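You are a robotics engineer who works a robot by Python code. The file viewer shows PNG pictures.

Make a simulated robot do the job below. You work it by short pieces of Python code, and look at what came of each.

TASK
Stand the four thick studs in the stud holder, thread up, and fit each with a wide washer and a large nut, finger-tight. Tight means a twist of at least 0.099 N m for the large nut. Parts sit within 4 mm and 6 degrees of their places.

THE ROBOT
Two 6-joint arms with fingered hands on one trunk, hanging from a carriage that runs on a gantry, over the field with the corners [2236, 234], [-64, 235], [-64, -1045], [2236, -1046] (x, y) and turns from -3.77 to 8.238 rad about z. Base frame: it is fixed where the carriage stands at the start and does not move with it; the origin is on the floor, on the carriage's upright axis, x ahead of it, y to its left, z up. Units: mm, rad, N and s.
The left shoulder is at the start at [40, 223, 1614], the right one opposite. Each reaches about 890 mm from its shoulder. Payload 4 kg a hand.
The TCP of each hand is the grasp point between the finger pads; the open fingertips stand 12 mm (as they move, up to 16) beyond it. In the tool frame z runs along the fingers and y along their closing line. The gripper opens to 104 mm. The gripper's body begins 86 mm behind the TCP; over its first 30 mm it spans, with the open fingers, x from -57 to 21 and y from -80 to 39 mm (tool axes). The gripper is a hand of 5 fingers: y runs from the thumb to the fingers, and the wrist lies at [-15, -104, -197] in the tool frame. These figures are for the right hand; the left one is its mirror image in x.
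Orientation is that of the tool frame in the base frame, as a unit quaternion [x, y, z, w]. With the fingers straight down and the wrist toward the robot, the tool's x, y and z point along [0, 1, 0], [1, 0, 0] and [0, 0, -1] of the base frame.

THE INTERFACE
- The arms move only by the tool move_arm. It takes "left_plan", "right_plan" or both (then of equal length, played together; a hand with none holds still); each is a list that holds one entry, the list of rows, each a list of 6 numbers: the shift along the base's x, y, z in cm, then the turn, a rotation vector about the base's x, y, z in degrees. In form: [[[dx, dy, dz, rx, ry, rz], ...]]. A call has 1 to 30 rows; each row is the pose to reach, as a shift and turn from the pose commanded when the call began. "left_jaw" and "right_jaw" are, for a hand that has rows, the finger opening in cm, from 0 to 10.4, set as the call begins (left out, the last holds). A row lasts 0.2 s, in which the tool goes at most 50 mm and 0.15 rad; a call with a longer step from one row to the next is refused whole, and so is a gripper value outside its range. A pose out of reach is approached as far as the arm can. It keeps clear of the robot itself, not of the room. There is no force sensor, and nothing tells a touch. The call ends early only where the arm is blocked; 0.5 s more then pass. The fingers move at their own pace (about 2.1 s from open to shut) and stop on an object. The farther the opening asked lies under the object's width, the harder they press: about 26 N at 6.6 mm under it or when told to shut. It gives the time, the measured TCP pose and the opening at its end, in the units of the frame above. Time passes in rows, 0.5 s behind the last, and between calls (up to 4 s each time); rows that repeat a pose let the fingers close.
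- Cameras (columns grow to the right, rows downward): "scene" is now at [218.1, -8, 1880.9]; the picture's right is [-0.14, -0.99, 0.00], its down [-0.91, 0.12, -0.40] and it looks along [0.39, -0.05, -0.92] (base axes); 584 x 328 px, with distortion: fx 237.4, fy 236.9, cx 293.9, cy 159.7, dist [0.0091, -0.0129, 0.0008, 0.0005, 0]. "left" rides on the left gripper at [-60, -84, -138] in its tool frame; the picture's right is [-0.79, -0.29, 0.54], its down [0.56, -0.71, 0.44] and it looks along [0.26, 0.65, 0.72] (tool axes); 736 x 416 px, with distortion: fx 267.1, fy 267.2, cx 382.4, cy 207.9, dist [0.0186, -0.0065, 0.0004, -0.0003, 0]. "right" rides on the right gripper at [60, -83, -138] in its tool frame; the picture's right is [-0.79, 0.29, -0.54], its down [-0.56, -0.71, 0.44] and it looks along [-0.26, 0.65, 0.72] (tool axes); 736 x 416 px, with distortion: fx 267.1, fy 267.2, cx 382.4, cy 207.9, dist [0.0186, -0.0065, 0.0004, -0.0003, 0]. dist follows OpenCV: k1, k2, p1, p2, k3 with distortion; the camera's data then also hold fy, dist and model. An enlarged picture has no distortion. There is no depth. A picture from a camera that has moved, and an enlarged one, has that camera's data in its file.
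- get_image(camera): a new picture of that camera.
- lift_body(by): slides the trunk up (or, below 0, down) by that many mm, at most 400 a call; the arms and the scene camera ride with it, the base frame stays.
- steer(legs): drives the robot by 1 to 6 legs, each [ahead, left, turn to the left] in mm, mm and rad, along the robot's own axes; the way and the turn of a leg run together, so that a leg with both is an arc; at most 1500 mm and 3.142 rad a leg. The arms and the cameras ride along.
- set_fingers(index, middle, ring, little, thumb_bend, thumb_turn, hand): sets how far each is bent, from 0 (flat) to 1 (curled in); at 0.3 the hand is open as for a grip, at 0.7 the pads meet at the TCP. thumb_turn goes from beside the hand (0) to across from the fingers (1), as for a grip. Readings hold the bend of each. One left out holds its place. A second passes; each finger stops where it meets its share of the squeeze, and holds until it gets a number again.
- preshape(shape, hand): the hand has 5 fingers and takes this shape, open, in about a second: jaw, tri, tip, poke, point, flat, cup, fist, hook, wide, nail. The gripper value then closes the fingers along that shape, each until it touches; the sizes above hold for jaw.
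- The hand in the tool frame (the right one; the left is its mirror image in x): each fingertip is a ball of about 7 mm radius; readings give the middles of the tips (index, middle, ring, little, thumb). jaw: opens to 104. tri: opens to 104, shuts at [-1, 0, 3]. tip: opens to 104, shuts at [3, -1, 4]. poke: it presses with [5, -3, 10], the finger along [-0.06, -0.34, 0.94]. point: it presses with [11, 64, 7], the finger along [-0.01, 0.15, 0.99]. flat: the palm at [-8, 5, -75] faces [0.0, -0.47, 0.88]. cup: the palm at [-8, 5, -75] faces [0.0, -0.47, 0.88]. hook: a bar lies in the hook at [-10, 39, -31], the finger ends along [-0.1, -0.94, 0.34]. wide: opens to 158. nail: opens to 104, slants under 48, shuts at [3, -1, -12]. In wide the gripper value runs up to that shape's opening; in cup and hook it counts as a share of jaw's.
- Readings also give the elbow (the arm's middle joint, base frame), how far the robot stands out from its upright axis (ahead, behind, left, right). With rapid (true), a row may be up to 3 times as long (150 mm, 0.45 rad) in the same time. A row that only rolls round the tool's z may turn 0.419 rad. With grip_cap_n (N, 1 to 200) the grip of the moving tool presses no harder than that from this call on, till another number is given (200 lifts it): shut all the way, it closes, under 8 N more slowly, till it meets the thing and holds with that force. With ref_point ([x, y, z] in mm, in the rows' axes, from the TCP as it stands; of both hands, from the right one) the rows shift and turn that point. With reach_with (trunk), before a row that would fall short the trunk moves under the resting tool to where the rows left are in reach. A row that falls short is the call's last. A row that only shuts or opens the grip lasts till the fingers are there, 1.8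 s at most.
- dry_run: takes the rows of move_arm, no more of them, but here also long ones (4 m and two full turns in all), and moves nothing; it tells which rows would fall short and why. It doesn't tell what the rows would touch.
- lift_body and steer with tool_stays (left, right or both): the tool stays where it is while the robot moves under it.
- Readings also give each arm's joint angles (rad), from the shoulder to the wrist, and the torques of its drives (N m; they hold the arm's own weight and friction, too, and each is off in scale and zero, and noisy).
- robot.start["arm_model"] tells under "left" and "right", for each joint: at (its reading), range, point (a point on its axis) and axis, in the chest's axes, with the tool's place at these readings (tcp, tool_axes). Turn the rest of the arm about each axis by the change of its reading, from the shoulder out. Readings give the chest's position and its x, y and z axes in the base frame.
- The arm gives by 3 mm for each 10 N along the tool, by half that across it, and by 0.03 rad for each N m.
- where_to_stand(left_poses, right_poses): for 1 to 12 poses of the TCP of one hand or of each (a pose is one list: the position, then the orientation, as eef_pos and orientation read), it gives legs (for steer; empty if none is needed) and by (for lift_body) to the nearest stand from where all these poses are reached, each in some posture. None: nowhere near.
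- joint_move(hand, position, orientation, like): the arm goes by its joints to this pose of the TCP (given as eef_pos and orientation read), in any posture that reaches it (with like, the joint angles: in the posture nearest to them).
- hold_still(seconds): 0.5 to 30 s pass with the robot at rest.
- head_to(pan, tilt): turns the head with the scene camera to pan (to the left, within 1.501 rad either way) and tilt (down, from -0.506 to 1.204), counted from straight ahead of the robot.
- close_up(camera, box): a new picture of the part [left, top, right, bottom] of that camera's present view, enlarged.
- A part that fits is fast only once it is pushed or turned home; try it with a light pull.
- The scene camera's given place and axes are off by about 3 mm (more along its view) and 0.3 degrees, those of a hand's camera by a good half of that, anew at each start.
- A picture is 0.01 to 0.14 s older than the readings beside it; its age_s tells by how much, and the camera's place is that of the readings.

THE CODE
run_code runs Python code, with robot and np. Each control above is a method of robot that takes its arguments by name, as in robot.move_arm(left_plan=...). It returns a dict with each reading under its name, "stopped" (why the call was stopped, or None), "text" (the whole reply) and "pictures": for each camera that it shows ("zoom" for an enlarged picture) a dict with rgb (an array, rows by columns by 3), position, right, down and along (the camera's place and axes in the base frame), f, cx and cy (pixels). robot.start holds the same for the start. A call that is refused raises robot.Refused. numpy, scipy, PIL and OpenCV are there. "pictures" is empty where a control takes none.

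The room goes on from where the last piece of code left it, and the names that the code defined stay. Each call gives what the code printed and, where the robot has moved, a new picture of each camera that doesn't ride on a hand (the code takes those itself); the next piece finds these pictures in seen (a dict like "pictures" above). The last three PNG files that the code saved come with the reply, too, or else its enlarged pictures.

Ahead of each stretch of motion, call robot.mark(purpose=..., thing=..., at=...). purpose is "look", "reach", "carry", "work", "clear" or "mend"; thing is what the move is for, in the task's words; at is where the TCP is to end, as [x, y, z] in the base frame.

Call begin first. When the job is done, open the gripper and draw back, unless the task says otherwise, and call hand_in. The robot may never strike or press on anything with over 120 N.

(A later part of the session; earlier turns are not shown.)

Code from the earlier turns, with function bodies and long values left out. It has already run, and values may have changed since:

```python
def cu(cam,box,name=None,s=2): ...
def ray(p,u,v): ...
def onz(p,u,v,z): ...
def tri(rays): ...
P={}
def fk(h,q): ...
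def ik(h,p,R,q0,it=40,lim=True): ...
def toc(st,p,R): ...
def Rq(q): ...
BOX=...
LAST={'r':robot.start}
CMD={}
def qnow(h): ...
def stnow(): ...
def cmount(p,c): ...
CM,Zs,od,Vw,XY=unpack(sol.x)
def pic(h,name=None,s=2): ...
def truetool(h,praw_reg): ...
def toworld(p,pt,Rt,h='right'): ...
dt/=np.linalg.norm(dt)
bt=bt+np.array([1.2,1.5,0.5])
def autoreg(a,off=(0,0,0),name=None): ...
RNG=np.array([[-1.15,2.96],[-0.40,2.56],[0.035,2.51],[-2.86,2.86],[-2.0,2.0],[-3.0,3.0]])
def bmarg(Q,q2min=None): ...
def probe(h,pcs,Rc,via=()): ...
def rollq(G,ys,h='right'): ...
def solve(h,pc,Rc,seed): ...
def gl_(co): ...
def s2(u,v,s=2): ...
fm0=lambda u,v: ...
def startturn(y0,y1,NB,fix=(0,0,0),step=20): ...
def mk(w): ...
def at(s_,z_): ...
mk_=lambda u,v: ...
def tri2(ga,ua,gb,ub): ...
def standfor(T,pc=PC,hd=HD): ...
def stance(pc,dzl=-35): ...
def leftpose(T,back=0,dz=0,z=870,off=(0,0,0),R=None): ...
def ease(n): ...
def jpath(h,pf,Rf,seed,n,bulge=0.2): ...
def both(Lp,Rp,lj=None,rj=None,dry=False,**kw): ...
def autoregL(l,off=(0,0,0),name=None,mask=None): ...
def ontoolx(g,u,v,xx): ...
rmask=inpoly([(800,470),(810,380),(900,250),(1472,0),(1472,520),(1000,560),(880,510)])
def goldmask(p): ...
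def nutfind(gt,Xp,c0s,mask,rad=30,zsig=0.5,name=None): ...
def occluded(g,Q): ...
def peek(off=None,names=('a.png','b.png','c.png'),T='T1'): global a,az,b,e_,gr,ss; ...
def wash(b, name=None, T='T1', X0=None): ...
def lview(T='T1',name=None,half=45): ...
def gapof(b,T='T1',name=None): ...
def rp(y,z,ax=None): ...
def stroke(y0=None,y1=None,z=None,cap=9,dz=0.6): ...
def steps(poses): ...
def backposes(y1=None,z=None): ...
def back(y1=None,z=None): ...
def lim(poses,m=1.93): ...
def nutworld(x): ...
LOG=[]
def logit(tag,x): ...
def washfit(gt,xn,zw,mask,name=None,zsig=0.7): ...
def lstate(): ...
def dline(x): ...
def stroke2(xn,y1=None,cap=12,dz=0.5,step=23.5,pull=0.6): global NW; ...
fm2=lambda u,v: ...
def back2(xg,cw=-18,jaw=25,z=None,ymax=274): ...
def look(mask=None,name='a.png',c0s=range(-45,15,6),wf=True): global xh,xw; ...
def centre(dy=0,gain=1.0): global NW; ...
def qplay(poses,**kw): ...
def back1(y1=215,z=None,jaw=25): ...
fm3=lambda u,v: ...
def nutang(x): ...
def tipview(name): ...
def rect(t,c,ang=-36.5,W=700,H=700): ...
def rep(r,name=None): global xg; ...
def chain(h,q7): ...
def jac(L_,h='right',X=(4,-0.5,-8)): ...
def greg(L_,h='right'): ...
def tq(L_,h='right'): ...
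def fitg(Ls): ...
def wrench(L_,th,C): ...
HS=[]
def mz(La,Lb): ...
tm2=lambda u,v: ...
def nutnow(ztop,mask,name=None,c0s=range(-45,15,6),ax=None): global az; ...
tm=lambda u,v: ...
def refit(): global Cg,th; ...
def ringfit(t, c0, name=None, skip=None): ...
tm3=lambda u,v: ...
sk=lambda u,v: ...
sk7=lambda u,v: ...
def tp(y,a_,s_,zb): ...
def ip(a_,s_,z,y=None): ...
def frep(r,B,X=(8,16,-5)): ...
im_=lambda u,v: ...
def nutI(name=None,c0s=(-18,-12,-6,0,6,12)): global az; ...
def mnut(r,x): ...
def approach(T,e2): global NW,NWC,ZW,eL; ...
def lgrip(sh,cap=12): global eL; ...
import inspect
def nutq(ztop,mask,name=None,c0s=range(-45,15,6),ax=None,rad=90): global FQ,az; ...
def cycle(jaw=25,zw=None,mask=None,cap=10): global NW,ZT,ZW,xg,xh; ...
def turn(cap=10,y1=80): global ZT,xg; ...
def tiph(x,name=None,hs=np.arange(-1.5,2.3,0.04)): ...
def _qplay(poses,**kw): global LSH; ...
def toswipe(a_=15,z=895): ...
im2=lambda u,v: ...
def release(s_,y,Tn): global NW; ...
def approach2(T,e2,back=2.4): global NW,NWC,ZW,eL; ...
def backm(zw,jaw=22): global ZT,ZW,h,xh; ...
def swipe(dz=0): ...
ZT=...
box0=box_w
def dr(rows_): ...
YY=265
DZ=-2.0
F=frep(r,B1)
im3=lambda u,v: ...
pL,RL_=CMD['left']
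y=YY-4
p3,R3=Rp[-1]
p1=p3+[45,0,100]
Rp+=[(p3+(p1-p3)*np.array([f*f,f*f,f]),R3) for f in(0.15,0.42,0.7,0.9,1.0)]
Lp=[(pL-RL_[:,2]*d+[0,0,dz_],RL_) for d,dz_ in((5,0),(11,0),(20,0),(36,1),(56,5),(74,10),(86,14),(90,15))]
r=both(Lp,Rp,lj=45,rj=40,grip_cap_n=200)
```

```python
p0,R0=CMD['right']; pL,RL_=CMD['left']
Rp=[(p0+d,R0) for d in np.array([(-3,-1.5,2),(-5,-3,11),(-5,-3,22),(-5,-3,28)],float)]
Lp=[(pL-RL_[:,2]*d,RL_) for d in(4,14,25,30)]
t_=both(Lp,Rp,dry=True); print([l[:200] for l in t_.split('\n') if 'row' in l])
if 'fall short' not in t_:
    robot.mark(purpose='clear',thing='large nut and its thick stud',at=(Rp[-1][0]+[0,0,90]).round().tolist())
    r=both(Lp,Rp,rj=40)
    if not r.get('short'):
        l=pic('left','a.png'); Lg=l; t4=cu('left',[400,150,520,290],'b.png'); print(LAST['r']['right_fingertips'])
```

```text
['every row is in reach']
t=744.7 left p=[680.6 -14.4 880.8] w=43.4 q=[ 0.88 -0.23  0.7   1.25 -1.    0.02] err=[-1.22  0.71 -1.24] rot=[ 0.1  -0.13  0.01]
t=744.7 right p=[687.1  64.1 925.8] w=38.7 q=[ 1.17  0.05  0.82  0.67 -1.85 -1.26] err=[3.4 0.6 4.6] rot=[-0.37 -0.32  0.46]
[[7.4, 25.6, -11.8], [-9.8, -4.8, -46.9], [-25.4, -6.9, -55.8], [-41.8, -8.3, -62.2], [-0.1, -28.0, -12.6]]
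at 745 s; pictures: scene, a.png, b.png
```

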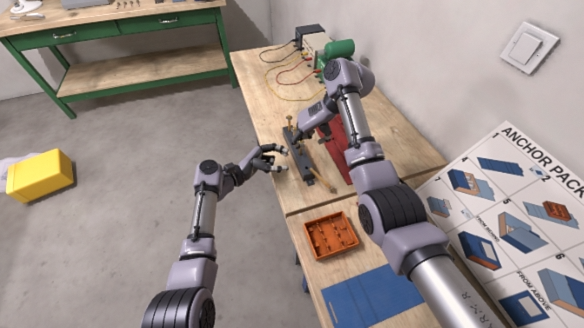

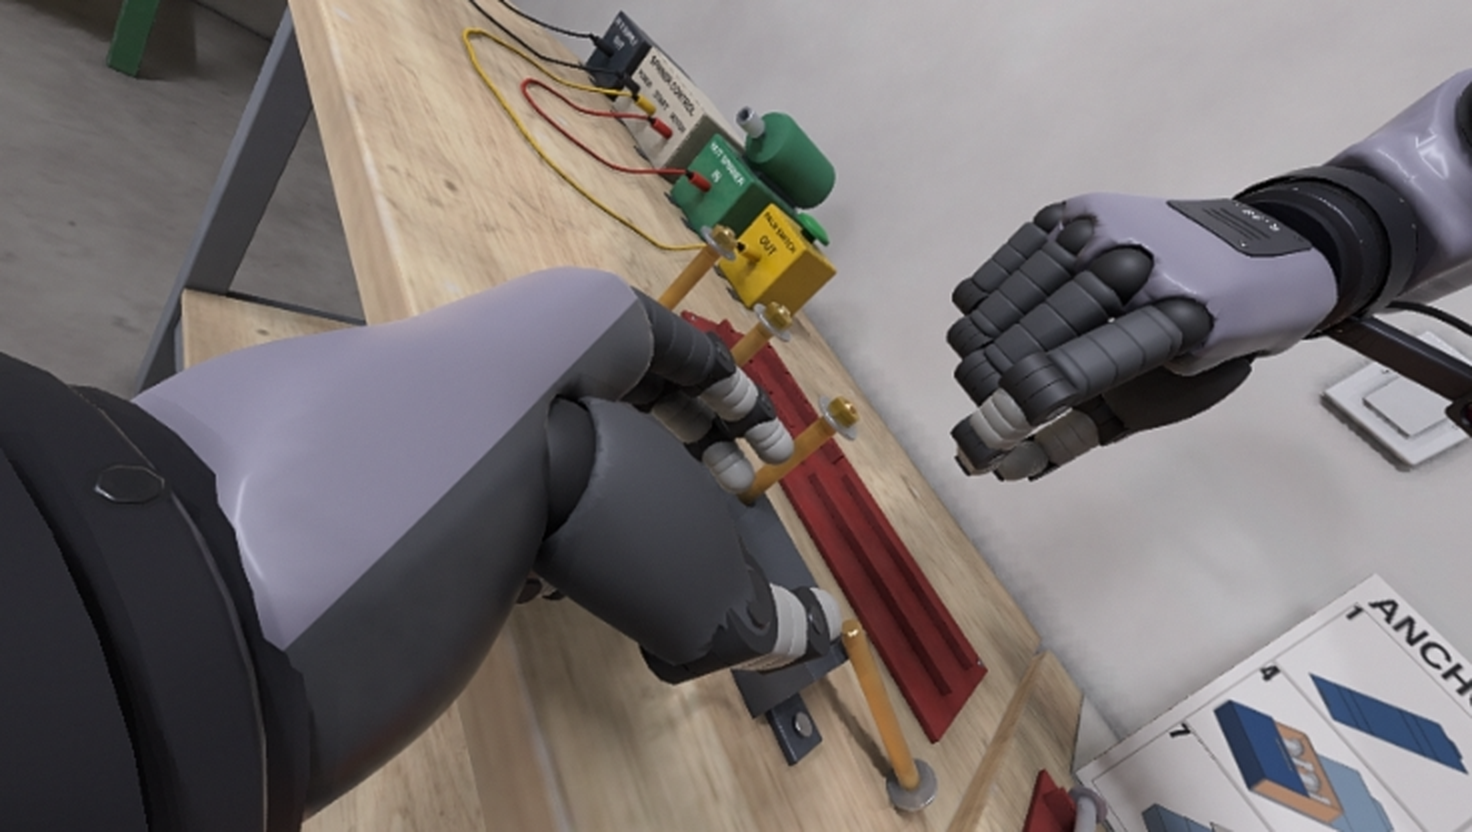

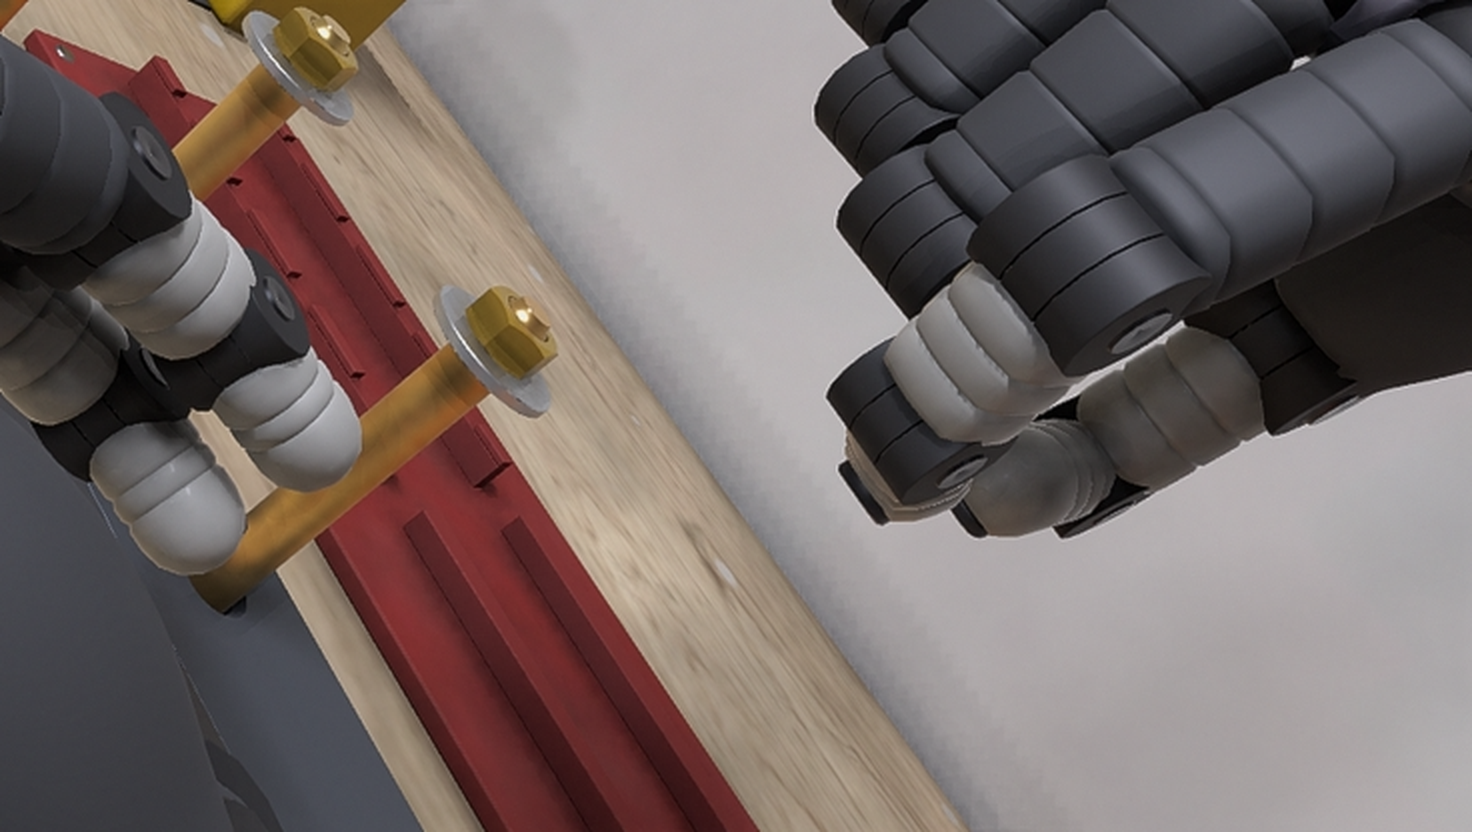

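```python
l=pic('left','a.png'); rr=pic('right','b.png'); z=cu('scene',[285,150,365,205],'c.png')
```

```text
at 745 s; pictures: a.png, b.png, c.png
```

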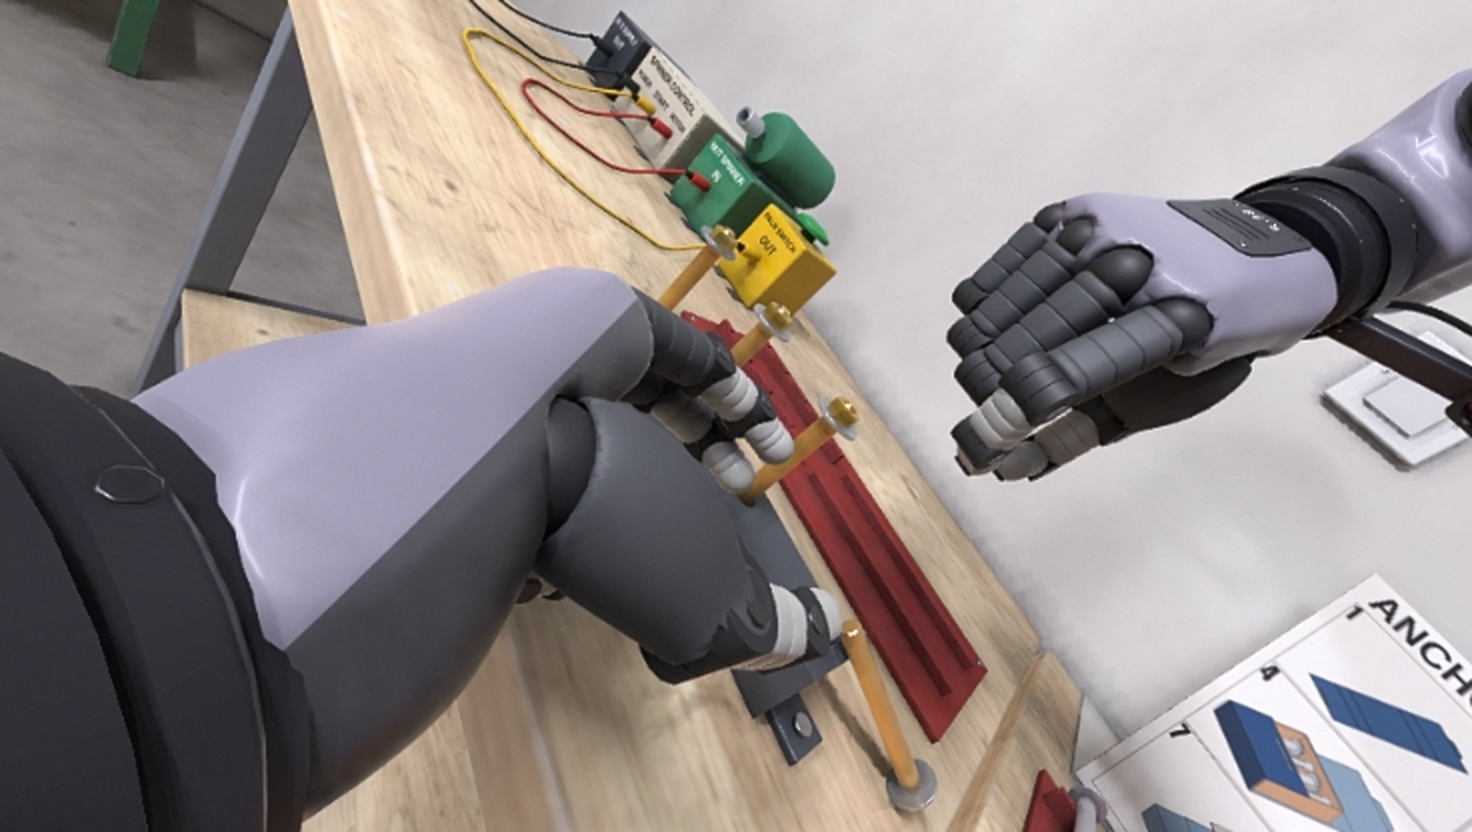

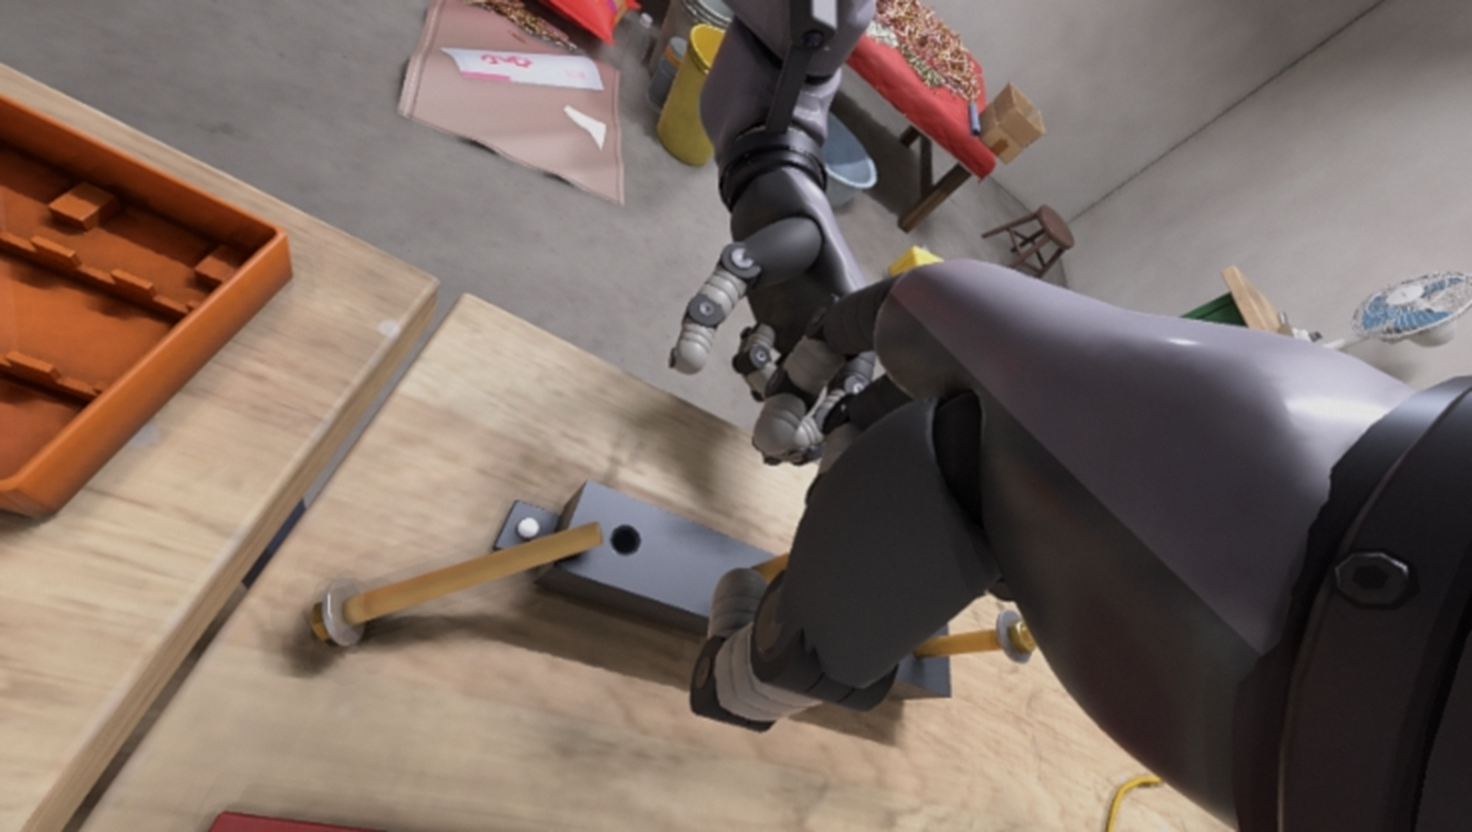

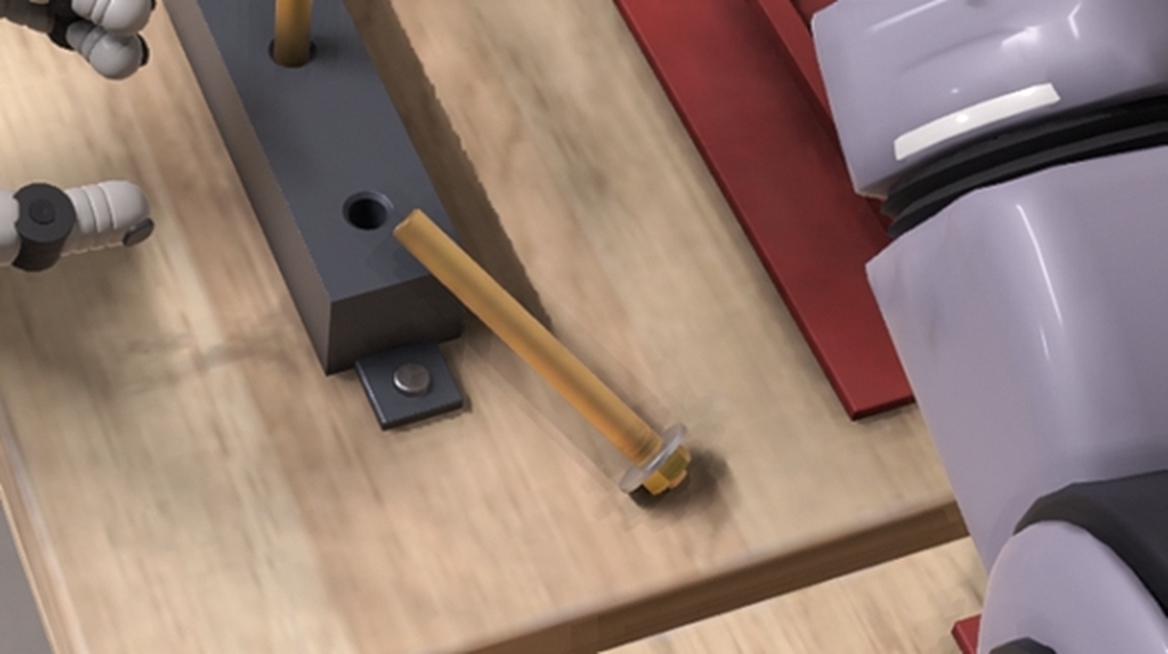

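```python
import types
fs=[(v.__code__.co_filename,k,str(inspect.signature(v))) for k,v in globals().items() if isinstance(v,types.FunctionType) and v.__code__.co_filename.startswith('code')]
fs.sort(key=lambda a:int(a[0][4:]))
print('; '.join(f"{a[4:]}:{k}{s[:50]}" for a,k,s in fs)); print({k:np.round(v,1).tolist() for k,v in P.items()}); print(len(LOG))
```

```text
1:save(p, name, s=1); 4:cu(cam, box, name=None, s=2); 4:ray(p, u, v); 4:proj(p, X); 4:onz(p, u, v, z); 4:tri(rays); 7:corr(p, c); 8:cuat(cam, X, half, name=None, s=2, C=None); 9:Z(p, u, v, z); 10:rotm(a, t); 10:fk(h, q); 10:ik(h, p, R, q0, it=40, lim=True); 10:Rz(d); 10:Rx(d); 10:Ry(d); 10:down(yaw); 10:toc(st, p, R); 10:margin(h, q); 10:smin(h, q); 10:allik(h, p, R, n=25); 10:rollrange(h, st, p, yaw0, q0, step=10, mm=0.08); 12:horiz(phi); 13:follow(h, st, poses, q0, n=6); 13:evalstud(st, phi); 19:quat(R); 19:Rq(q); 19:campose(h, p, R); 22:clear(p, R, extra=(), boxes=None, skip=(), h='right'); 22:jposes(h, st, qa, qb, n=12); 23:upd(r); 23:meas(h); 23:sync(h); 23:qnow(h); 23:stnow(); 23:show(h); 23:interp(pa, Ra, pb, Rb, v=40, w=0.13, n=None); 23:path(h, wps, start=None); 23:go(h, wps, jaw=None, dry=False, **kw); 23:jm(h, p, R, like); 23:tonow(stF, p, R); 23:_play(h, poses, jaw=None, dry=False, **kw); 27:add(k, *o); 27:cmount(p, c); 27:unpack(x); 29:pic(h, name=None, s=2); 29:zoom(cam, X, half=62, name=None, s=2); 29:tips(h); 33:p2(p, X); 33:draw(p, name, pts=(), balls=(), s=2); 34:T3(*o); 37:register(p, pts, sp=1.0, sr=0.005, px=0.6, verbose=True); 37:withpose(p, ref); 38:gray(p); 38:track(pa, pb, u, v, h=22, sr=14); 39:load(n); 40:segd(X, a, b); 40:boxd(X, a, b); 40:frame_x(xv, roll=0); 42:camM(p); 42:tcp_from_raw(h, p); 43:tcpc(h, p); 43:rawtcp(h); 45:totool(h, p); 45:onx(p, u, v, x); 54:plane(p, a, b_);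 54:hitplane(p, uv, pl); 54:midplane(p, e1, e2); 55:align(R, d_t, target=(0, 0, 1)); 57:pron(phi); 58:trace(h, st, poses, q0, every=2); 60:toolpt(p, uv, x); 64:regL(b, known); 65:armclear(q, st); 68:edgefit(p, a, b_, w=4, n=30); 68:axis2(pa, ea, pb, eb); 69:correct(h, bot, d, target); 72:fingers(w); 72:rackclear(p, R, w, studs); 72:gripR(dirb, roll, pitch=8, skew=7); 74:handsolve(p0, Rt, gt, rpts=(), rline=None, lobs=(), prior=4; 76:dirv(hd, el); 76:studpose(bottom, hd, el, roll); 76:sweep(b0, b1, a0, a1, n); 78:poseS(bottom, dirw, Rguess, off); 84:insert_release(shift, depth); 85:leave(jaw); 92:truetool(h, praw_reg); 99:toworld(p, pt, Rt, h='right'); 100:studpts(); 106:about(axpt, ang, p, R, dz=0); 112:plancarry(H, others, phi); 121:bestm(st, p, R); 122:withstuds(xs); 125:circ(X, n, r, th); 131:washer_in_hand(az, u=790, v=508, name=None); 131:bez(ctrl, R0, R1, v=38, w=0.13, ease=True, n=None, rf; 131:check(poses, extra=(), skip=(), a=0, b=None, boxes=None; 137:hoverW(k, yaw, zs=798.3, h=14, off=(-1, 0, -0.5)); 138:washer_free(az, u, v, z, name=None); 138:down_on(Xt, tgt=(3.2, -1.0, -5.7)); 140:carry_w(T, yaw, Xt, nt, off, hgt=7); 146:rel(az, b, A, B); 147:slide(dl, dz=10.8); 150:dry(poses); 152:play(h, poses, jaw=None, dry=False, **kw); 152:ride(h0); 153:findhole(az, u0, v0, rad=45); 154:shut_lift(thing, at, cap=5, up=16, n=3, sh=(0, 0, 0)); 156:montage(ps, name, cols=2, s=1); 157:hexang(p, pts, z, one=False); 158:hoverN(k, yaw, zs=798.3, h=16, off=(0.5, -0.5, -1)); 159:nutwire(X, n, ang, H=6.5); 162:nutframe(x); 162:nutedges(H=6.5); 162:nutfit(gt, x0, name=None, w=(5, 3, 2), tilt=0.15, zs=Non; 162:nutinit(gt, corners, z=-9.8, zsig=1.0); 163:yawof(R); 163:bezy(ctrl, R0, y0, R1, y1, v=38, w=0.143, rfrac=(0, 1); 163:nutpose(T, yaw, xn, gap, off=(0, 0, 0)); 164:rows(h, poses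); 168:lefttool(b, off=(0, 0, 0)); 168:shifted(g, d); 168:edgeobs(g, Q, T, ww, mask=None, gold=None, minG=3, im=Non; 168:inpoly(poly); 168:hull(g, Q, grow=0); 168:joint(gs, xn, Xw, dL, masks, w=(6, 3, 2), names=(None, ; 168:anchor(gl, X, uv); 168:ml(u, v); 168:handmask(u, v); 168:ml4(u, v); 168:lmask(u, v); 168:rmask(u, v); 169:onaxis(tipc, yaw, n, NB, dz, f=1.0); 171:fm(u, v); 171:gradimg(g, cap=8); 171:findshift(g, Q, rad=40, mask=None, step=2); 171:slideto(g, X, duv); 172:visible(g, xn); 174:segpts(a_, b_, n); 174:autoreg(a, off=(0, 0, 0), name=None); 174:_occ0(g, Q); 177:phase(b, x, zr=(0.8, 4.6), name=None); 179:emap(y, EM_=None); 179:rollpose(T, y, z, M=None); 180:crop(p, u0, v0, u1, v1, s=4); 181:holdR(phi, al, rho=0); 181:leftbest(pc, al, rhos=(0,), phis=range(-110, 30, 10)); 184:brot(ax, a); 184:bfk(h, Q); 184:bik(h, Pp, RR_, Q0, it=25, lim=True); 184:rollscan(G, h='right', q2min=-0.2, step=10, smn=0.1, Rf=No; 186:fromc(pc, Rc, st=None); 186:dryh(h, poses); 187:firstshort(r, h); 188:bmarg(Q, q2min=None); 188:q2lim(q1); 191:probe(h, pcs, Rc, via=()); 193:rollq(G, ys, h='right'); 195:solve(h, pc, Rc, seed); 205:gl_(co); 206:s2(u, v, s=2); 206:fm0(u, v); 212:startturn(y0, y1, NB, fix=(0, 0, 0), step=20); 214:mk(w); 227:at(s_, z_); 229:mk_(u, v); 242:tri2(ga, ua, gb, ub); 243:standfor(T, pc=array([ 670., -176., -252.]), hd=175); 246:stance(pc, dzl=-35); 247:jpath(h, pf, Rf, seed, n, bulge=0.2); 247:leftpose(T, back=0, dz=0, z=870, off=(0, 0, 0), R=None); 247:ease(n); 247:both(Lp, Rp, lj=None, rj=None, dry=False, **kw); 251:autoregL(l, off=(0, 0, 0), name=None, mask=None); 252:ontoolx(g, u, v, xx); 255:goldmask(p); 255:nutfind(gt, Xp, c0s, mask, rad=30, zsig=0.5, name=None); 256:occluded(g, Q); 256:peek(off=None, names=('a.png', 'b.png', 'c.png'), T='T; 258:wash(b, name=None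, T='T1', X0=None); 259:lview(T='T1', name=None, half=45); 260:rp(y, z, ax=None); 260:gapof(b, T='T1', name=None); 260:stroke(y0=None, y1=None, z=None, cap=9, dz=0.6); 261:back(y1=None, z=None); 261:steps(poses); 261:backposes(y1=None, z=None); 262:lim(poses, m=1.93); 269:nutworld(x); 272:logit(tag, x); 274:washfit(gt, xn, zw, mask, name=None, zsig=0.7); 275:lstate(); 277:dline(x); 279:stroke2(xn, y1=None, cap=12, dz=0.5, step=23.5, pull=0.6); 280:fm2(u, v); 280:back2(xg, cw=-18, jaw=25, z=None, ymax=274); 281:look(mask=None, name='a.png', c0s=range(-45, 15, 6), w; 281:centre(dy=0, gain=1.0); 284:qplay(poses, **kw); 285:back1(y1=215, z=None, jaw=25); 286:fm3(u, v); 288:nutang(x); 290:tipview(name); 291:rect(t, c, ang=-36.5, W=700, H=700); 295:rep(r, name=None); 296:jac(L_, h='right', X=(4, -0.5, -8)); 296:chain(h, q7); 296:greg(L_, h='right'); 297:tq(L_, h='right'); 297:fitg(Ls); 297:wrench(L_, th, C); 299:mz(La, Lb); 303:nutnow(ztop, mask, name=None, c0s=range(-45, 15, 6), ax=; 303:tm2(u, v); 305:tm(u, v); 306:refit(); 310:ringfit(t, c0, name=None, skip=None); 311:tm3(u, v); 317:sk(u, v); 317:sk7(u, v); 319:tp(y, a_, s_, zb); 323:frep(r, B, X=(8, 16, -5)); 323:ip(a_, s_, z, y=None); 325:im_(u, v); 325:nutI(name=None, c0s=(-18, -12, -6, 0, 6, 12)); 327:mnut(r, x); 332:approach(T, e2); 333:lgrip(sh, cap=12); 342:nutq(ztop, mask, name=None, c0s=range(-45, 15, 6), ax=; 344:cycle(jaw=25, zw=None, mask=None, cap=10); 348:tiph(x, name=None, hs=array([-1.5 , -1.46, -1.42, -1.3; 352:_qplay(poses, **kw); 360:toswipe(a_=15, z=895); 362:im2(u, v); 364:release(s_, y, Tn); 369:approach2(T, e2, back=2.4); 373:backm(zw, jaw=22); 377:swipe(dz=0); 400:dr(rows_); 405:im3(u, v)
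{'H4': [703.0, 52.8, 834.5], 'H3': [642.7, 52.7, 834.5], 'H2': [582.6, 52.7, 834.5], 'H1': [522.5, 52.6, 834.5], 'cFL': [727.5, 72.5, 834.5], 'cFR': [727.5, 32.9, 834.5], 'cNR': [497.7, 32.7, 834.5], 'cNLb': [497.8, 72.3, 798.7], 'W1': [429.9, 314.2, 799.5], 'W2': [564.6, 330.8, 799.5], 'W3': [665.7, 364.6, 799.5], 'W4': [626.1, 173.3, 806.2], 'N1': [406.7, 192.3, 804.4], 'N2': [544.4, 142.5, 804.4], 'N3': [614.5, 323.5, 804.4], 'N4': [716.9, 179.4, 809.8], 'pFR': [787.1, 163.2, 803.3], 'pFL': [787.7, 303.0, 803.3], 'pNL': [437.7, 302.2, 803.3], 'pNR': [437.7, 163.1, 803.3], 'rivF': [779.9, 295.2, 804.5], 'rivN': [445.5, 170.8, 804.5], 'S1t': [468.5, 283.0, 820.0], 'S1b': [468.0, 183.2, 820.0], 'S2t': [503.3, 282.6, 820.0], 'S2b': [509.8, 187.7, 820.8], 'S3t': [538.3, 282.5, 820.0], 'S3b': [538.1, 183.5, 819.7], 'S4t': [573.1, 282.3, 820.0], 'S4b': [572.9, 183.2, 820.0], 'cNL': [497.7, 72.4, 834.5], 'T4': [703.0, 52.8, 904.2], 'T3': [642.7, 52.7, 904.2], 'cNRb': [497.7, 32.7, 798.3], 'T2': [582.6, 52.7, 904.2], 'T1': [522.5, 52.6, 904.2]}
157
at 745 s; pictures: none, as the robot has not moved
```

```python
for i,L_ in enumerate(LOG[:44]):
    R_=Rq(L_['right_orientation']); print(i,L_['t'],L_.get('right_shape'),L_['right_gripper_width'],np.round(L_['right_eef_pos']).astype(int).tolist(),'x',R_[:,0].round(2),'z',R_[:,2].round(2),'ix',np.round(L_['right_fingertips'][0]).astype(int).tolist(),'th',np.round(L_['right_fingertips'][4]).astype(int).tolist())
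print(HS); print(BOX); print(bt,dt); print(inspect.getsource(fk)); print(RNG)
```

```text
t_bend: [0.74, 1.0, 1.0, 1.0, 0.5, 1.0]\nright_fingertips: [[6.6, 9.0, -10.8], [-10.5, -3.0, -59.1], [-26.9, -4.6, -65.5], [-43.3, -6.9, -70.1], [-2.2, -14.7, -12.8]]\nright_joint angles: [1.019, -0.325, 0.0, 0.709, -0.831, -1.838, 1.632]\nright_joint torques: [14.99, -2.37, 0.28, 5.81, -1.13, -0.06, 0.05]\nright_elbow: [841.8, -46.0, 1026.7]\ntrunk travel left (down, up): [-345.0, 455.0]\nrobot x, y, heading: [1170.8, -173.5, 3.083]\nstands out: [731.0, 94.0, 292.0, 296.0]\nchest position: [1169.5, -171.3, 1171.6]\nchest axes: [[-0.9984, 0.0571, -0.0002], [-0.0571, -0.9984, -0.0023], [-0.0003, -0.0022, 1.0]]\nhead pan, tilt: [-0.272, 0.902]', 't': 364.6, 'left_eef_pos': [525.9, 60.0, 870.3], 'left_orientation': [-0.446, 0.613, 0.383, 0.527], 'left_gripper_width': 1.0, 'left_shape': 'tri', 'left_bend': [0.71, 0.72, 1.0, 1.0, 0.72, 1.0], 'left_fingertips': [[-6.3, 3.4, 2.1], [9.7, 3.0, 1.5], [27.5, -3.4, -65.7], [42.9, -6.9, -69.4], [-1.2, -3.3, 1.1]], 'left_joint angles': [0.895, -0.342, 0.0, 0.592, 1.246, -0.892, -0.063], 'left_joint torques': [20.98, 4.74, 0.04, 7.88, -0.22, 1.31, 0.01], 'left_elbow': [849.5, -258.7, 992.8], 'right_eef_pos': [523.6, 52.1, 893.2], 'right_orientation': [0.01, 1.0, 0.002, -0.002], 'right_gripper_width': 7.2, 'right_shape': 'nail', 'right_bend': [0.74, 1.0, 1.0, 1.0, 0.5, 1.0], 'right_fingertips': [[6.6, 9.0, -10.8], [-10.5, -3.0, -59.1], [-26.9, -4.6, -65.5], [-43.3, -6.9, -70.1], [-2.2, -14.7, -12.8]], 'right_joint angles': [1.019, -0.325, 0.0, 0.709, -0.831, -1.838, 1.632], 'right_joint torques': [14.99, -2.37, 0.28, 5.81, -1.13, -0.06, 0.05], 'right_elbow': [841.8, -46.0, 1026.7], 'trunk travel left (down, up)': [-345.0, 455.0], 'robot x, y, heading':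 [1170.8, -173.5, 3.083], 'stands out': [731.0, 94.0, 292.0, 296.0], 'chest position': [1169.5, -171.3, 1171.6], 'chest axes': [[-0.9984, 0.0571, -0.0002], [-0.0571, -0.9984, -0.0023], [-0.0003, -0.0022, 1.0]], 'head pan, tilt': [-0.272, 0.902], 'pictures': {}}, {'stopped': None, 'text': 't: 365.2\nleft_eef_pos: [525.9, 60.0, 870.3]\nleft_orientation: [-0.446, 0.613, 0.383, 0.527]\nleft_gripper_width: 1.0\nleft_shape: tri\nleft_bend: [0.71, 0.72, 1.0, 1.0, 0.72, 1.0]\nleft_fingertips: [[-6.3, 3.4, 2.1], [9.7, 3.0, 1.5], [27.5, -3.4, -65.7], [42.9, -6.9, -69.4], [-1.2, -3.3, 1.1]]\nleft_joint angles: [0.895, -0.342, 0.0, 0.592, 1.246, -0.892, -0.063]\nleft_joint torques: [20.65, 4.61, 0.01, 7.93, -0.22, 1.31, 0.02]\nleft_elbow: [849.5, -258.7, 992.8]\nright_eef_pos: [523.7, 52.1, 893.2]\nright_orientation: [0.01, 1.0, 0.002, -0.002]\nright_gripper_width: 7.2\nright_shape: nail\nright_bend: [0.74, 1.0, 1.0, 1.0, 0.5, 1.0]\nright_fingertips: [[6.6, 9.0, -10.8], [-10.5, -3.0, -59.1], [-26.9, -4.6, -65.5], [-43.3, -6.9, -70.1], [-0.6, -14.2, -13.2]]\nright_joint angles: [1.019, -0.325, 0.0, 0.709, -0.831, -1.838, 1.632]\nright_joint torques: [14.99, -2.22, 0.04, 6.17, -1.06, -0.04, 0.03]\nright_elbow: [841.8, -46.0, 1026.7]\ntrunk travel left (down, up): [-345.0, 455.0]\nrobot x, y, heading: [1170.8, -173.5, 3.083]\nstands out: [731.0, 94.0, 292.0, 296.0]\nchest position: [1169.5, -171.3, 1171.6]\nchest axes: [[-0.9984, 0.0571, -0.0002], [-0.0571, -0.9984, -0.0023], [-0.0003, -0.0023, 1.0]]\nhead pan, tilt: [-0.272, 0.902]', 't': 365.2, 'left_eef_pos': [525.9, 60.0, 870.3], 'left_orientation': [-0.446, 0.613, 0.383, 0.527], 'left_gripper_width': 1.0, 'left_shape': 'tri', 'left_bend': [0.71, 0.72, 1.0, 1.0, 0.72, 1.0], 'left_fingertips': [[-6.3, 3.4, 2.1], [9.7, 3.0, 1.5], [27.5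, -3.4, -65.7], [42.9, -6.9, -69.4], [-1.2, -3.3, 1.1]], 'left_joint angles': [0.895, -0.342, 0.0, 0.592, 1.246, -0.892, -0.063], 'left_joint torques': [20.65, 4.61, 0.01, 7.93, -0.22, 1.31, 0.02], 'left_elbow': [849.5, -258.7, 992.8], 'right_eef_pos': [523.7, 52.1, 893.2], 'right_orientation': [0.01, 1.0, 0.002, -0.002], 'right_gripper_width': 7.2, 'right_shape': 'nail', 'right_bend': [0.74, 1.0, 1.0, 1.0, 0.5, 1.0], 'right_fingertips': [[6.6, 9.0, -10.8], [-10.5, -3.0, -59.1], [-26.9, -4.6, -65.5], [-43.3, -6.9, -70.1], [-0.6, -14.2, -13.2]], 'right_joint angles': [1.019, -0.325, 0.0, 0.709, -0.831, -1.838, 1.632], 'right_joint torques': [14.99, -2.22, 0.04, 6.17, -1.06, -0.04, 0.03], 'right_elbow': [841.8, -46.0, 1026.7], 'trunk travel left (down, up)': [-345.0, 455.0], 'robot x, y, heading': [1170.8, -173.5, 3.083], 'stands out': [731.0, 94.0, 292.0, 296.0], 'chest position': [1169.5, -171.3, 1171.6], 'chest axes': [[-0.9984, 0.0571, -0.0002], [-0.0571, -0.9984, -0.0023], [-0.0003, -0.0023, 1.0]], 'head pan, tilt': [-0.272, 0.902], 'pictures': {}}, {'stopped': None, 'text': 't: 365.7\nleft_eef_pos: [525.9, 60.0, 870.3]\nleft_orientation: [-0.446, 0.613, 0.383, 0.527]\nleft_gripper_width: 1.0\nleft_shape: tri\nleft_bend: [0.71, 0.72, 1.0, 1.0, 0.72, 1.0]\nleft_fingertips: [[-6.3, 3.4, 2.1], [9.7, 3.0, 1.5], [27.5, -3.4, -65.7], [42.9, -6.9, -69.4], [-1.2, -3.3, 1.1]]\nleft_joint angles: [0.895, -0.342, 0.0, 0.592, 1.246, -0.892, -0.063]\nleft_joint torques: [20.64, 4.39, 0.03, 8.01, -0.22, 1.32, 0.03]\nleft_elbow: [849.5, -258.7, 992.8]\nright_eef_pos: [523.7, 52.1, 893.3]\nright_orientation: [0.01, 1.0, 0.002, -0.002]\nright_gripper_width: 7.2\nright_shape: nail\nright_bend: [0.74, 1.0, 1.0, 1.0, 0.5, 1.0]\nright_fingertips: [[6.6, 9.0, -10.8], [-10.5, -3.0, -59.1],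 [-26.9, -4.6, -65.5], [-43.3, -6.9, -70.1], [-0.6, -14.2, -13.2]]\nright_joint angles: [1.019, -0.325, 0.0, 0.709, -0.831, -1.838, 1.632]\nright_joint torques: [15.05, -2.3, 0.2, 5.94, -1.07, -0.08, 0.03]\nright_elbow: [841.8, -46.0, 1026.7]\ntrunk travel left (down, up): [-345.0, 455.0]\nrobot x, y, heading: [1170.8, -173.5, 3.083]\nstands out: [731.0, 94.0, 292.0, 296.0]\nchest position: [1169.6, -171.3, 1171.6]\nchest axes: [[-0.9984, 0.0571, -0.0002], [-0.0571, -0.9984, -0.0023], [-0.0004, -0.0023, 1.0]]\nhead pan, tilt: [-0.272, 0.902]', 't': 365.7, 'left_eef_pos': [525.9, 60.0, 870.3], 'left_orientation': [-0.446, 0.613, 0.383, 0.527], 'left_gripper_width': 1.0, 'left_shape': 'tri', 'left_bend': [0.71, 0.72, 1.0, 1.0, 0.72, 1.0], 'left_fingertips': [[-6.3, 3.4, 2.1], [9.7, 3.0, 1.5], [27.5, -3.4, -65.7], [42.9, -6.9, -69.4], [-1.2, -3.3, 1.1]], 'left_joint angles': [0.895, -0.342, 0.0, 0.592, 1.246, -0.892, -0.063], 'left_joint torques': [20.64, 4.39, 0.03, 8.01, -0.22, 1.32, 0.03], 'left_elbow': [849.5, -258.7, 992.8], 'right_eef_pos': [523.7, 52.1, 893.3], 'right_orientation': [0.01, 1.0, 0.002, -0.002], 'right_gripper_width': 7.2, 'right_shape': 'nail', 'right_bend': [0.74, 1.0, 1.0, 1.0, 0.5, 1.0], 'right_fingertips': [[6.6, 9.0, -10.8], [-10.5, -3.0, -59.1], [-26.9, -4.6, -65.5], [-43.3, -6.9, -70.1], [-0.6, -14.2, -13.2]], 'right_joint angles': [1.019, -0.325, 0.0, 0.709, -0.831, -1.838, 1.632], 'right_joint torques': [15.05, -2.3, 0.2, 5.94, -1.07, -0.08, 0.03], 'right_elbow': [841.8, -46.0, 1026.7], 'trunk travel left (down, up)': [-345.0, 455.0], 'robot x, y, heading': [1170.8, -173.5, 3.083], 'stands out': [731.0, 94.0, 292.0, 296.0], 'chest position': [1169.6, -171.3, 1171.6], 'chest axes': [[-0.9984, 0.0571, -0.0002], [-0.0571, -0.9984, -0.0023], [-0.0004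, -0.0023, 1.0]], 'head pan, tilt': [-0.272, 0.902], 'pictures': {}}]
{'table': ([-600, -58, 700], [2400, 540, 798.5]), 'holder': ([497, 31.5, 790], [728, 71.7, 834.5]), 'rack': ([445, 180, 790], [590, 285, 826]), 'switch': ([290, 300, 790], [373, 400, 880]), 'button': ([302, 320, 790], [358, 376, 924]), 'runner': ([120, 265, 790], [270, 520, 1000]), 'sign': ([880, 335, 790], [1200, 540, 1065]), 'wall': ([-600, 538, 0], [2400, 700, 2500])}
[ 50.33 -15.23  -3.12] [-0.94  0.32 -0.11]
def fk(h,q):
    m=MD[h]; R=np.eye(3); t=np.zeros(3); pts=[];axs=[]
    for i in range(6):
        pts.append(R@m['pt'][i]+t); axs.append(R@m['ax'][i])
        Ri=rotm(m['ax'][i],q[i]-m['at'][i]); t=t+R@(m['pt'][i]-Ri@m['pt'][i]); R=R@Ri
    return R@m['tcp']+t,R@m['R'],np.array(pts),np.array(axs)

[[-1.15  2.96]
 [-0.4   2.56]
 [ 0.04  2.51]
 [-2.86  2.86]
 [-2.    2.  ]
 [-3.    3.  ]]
at 745 s; pictures: none, as the robot has not moved
```

```python
print([L_['t'] for L_ in LOG[:5]],len(LOG))
for i,L_ in enumerate(LOG[:3]):
    R_=Rq(L_['right_orientation']); print(i,L_['t'],L_.get('right_shape'),L_['right_gripper_width'],np.round(L_['right_eef_pos']).astype(int).tolist())
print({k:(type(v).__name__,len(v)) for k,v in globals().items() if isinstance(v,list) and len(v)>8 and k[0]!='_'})
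```

```text
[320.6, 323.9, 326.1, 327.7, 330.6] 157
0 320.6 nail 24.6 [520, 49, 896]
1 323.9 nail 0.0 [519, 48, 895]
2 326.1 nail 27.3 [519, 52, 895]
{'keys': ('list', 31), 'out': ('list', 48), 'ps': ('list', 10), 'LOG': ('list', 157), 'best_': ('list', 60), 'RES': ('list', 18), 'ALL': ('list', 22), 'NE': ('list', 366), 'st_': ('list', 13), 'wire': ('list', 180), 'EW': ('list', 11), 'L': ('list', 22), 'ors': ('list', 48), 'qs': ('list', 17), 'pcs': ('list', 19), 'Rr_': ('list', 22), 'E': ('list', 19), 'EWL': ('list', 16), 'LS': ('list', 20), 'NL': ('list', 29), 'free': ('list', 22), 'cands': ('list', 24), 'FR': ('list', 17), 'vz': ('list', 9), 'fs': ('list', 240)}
at 745 s; pictures: none, as the robot has not moved
```

```python
eL2,gl=autoregL(pic('left'),(0,1,-1),'a.png',rmask); eR2,gR=autoreg(pic('right'),(3,2,3),None)
ptL,RtL=truetool('left',gl); ptR,RtR=truetool('right',gR)
zl=toworld(cmount(cu('left',[350,300,545,410],'b.png'),CM['l']),ptL,RtL,'left'); zr=toworld(cmount(cu('right',[145,235,335,342],'c.png'),CM['r']),ptR,RtR,'right')
```

```text
L true-cmd [-1.03  1.23 -0.19] rot [-0.11  0.01  0.23] n 129 res 0.16
true-cmd [6.06 2.86 2.17] rot [0.02 0.1  0.38] n 96 res 0.16
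at 745 s; pictures: a.png, b.png, c.png
```

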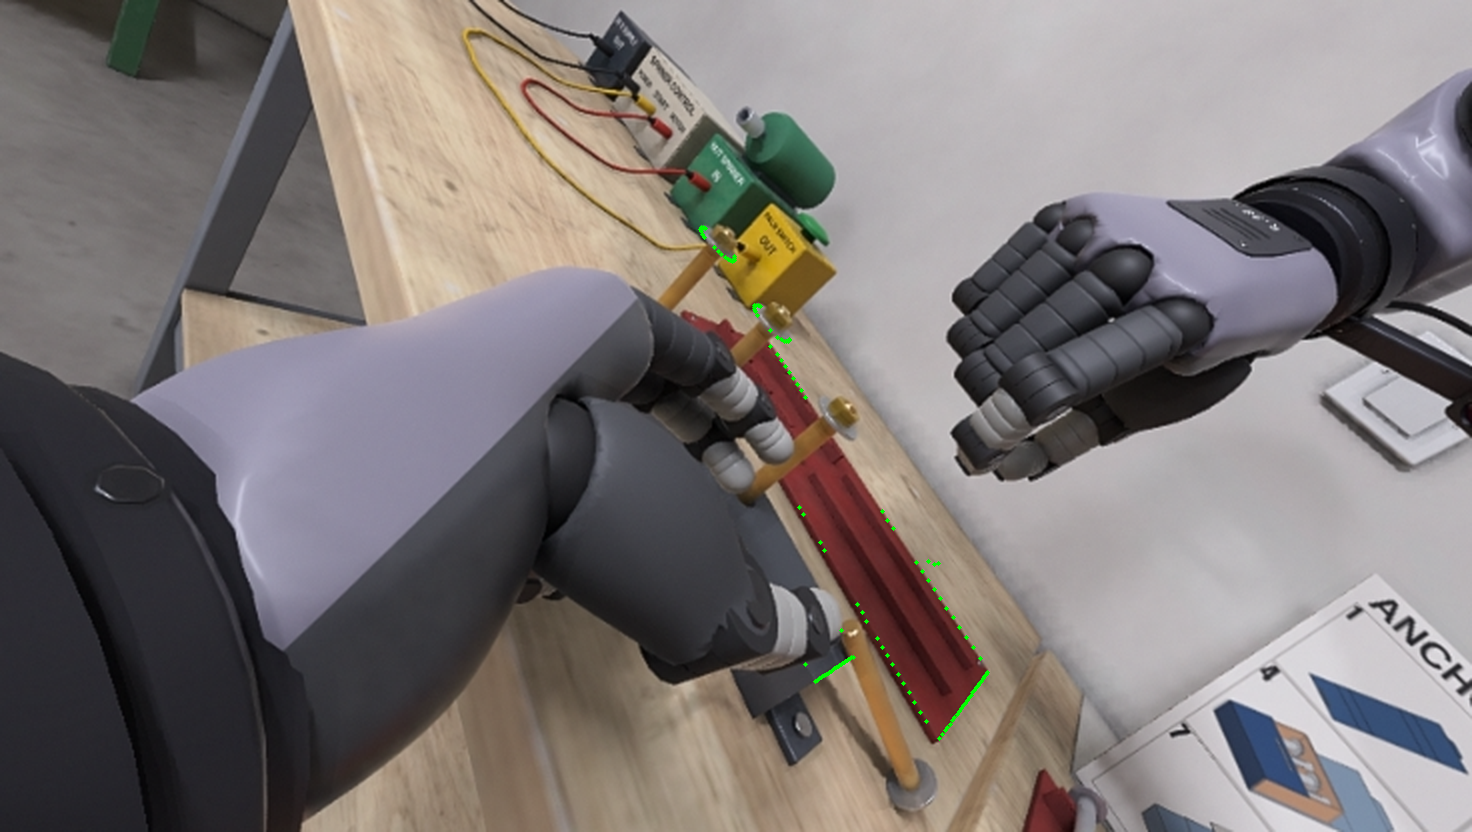

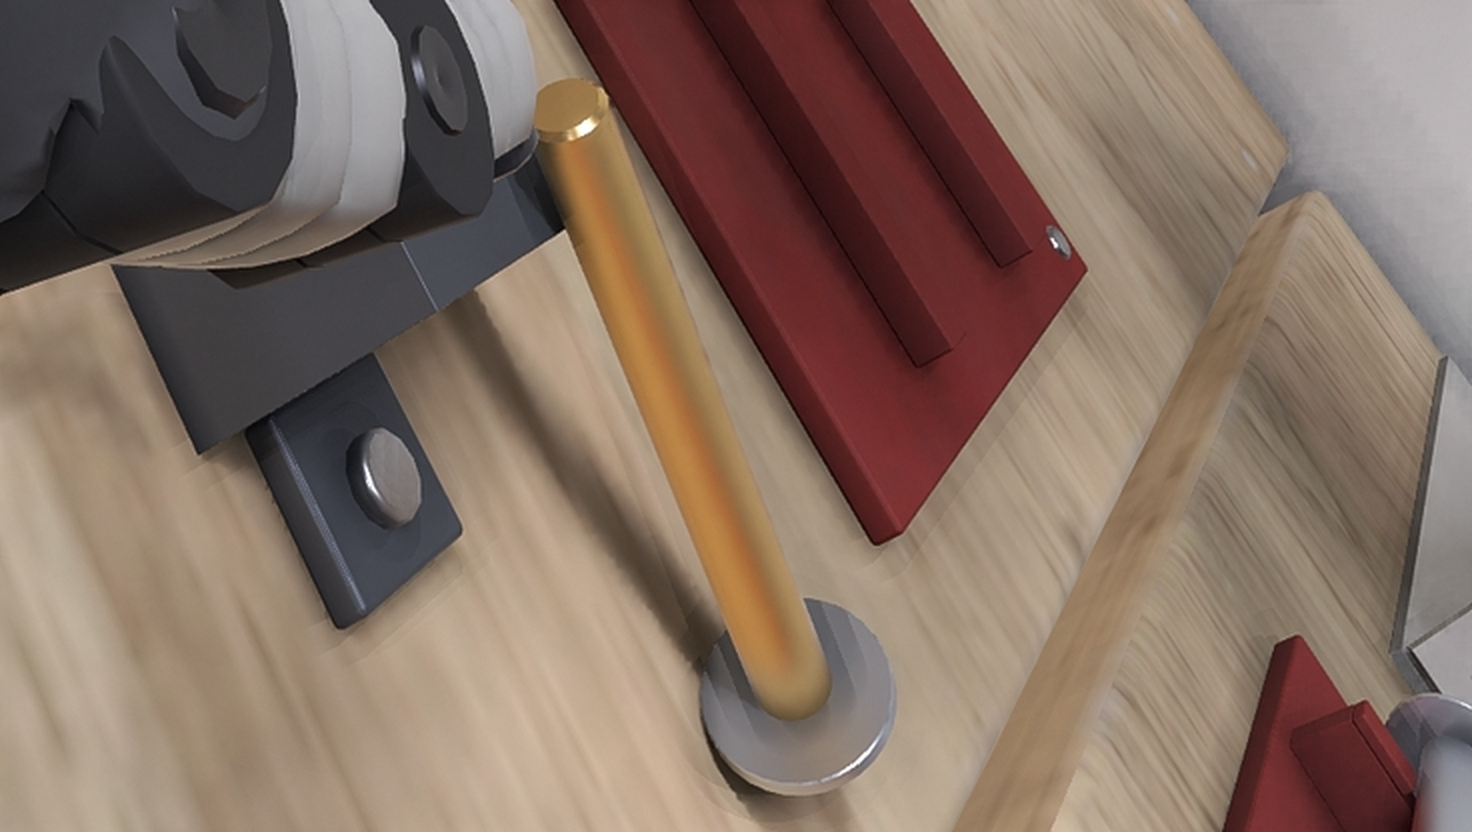

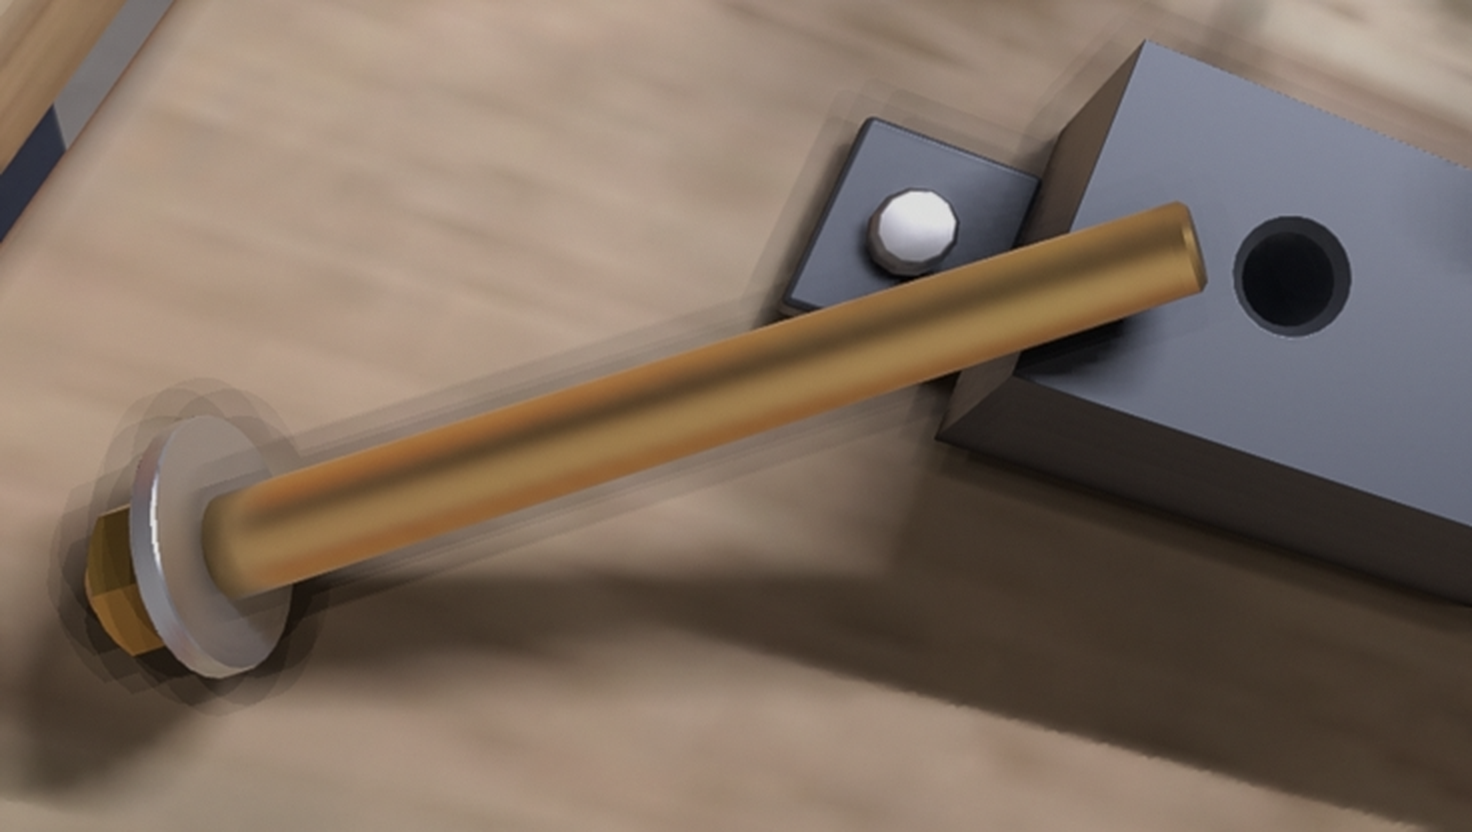

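```python
SB,e1_=tri([ray(zl,*s2(569,104)),ray(zr,*s2(1196,248))]); SW,e2_=tri([ray(zl,*s2(796,689)),ray(zr,*s2(225,543))])
db=(SB-SW)/np.linalg.norm(SB-SW); print(SB.round(1),e1_,SW.round(1),e2_,np.linalg.norm(SB-SW),db.round(3),np.degrees(np.arctan2(db[1],db[0])),np.degrees(np.arcsin(db[2])))
print('hole',onz(zr,*s2(1292,277),834.5), 'mouth r',np.linalg.norm(onz(zr,*s2(1351,277),834.5)-onz(zr,*s2(1233,277),834.5))/2,'shank d',np.linalg.norm(ray(zr,*s2(700,345))[1]-ray(zr,*s2(730,440))[1])*np.linalg.norm((SB+SW)/2-zr['position']))
ST=stnow(); print(ST,qnow('left'),qnow('right'),CMD['left'][0],CMD['right'][0])
for h_ in('left','right'):
    q,ok=ik(h_,*toc(ST,*CMD[h_]),qnow(h_)); print(h_,ok,q.round(2))
```

```text
[716.9  58.1 847.4] [0.21650416966566563, 0.2165041696655208] [785.  102.5 810.5] [0.7368730517158755, 0.7368730517157006] 89.2837089108545 [-0.76 -0.5   0.41] -146.94869534173986 24.420172677731486
hole [702.5   53.02 834.5 ] mouth r 6.858539558474759 shank d 9.717920790435006
(1349.7, -174.5, 1171.0, np.float64(176.72673375890233)) [ 0.88 -0.23  0.7   1.25 -1.    0.02] [ 1.17  0.05  0.82  0.67 -1.85 -1.26] [681.82 -15.11 882.04] [683.7  63.5 921.2]
left True [ 0.87 -0.23  0.73  1.24 -1.01  0.04]
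right True [ 1.17  0.04  0.79  0.65 -1.82 -1.27]
at 745 s; pictures: none, as the robot has not moved
```

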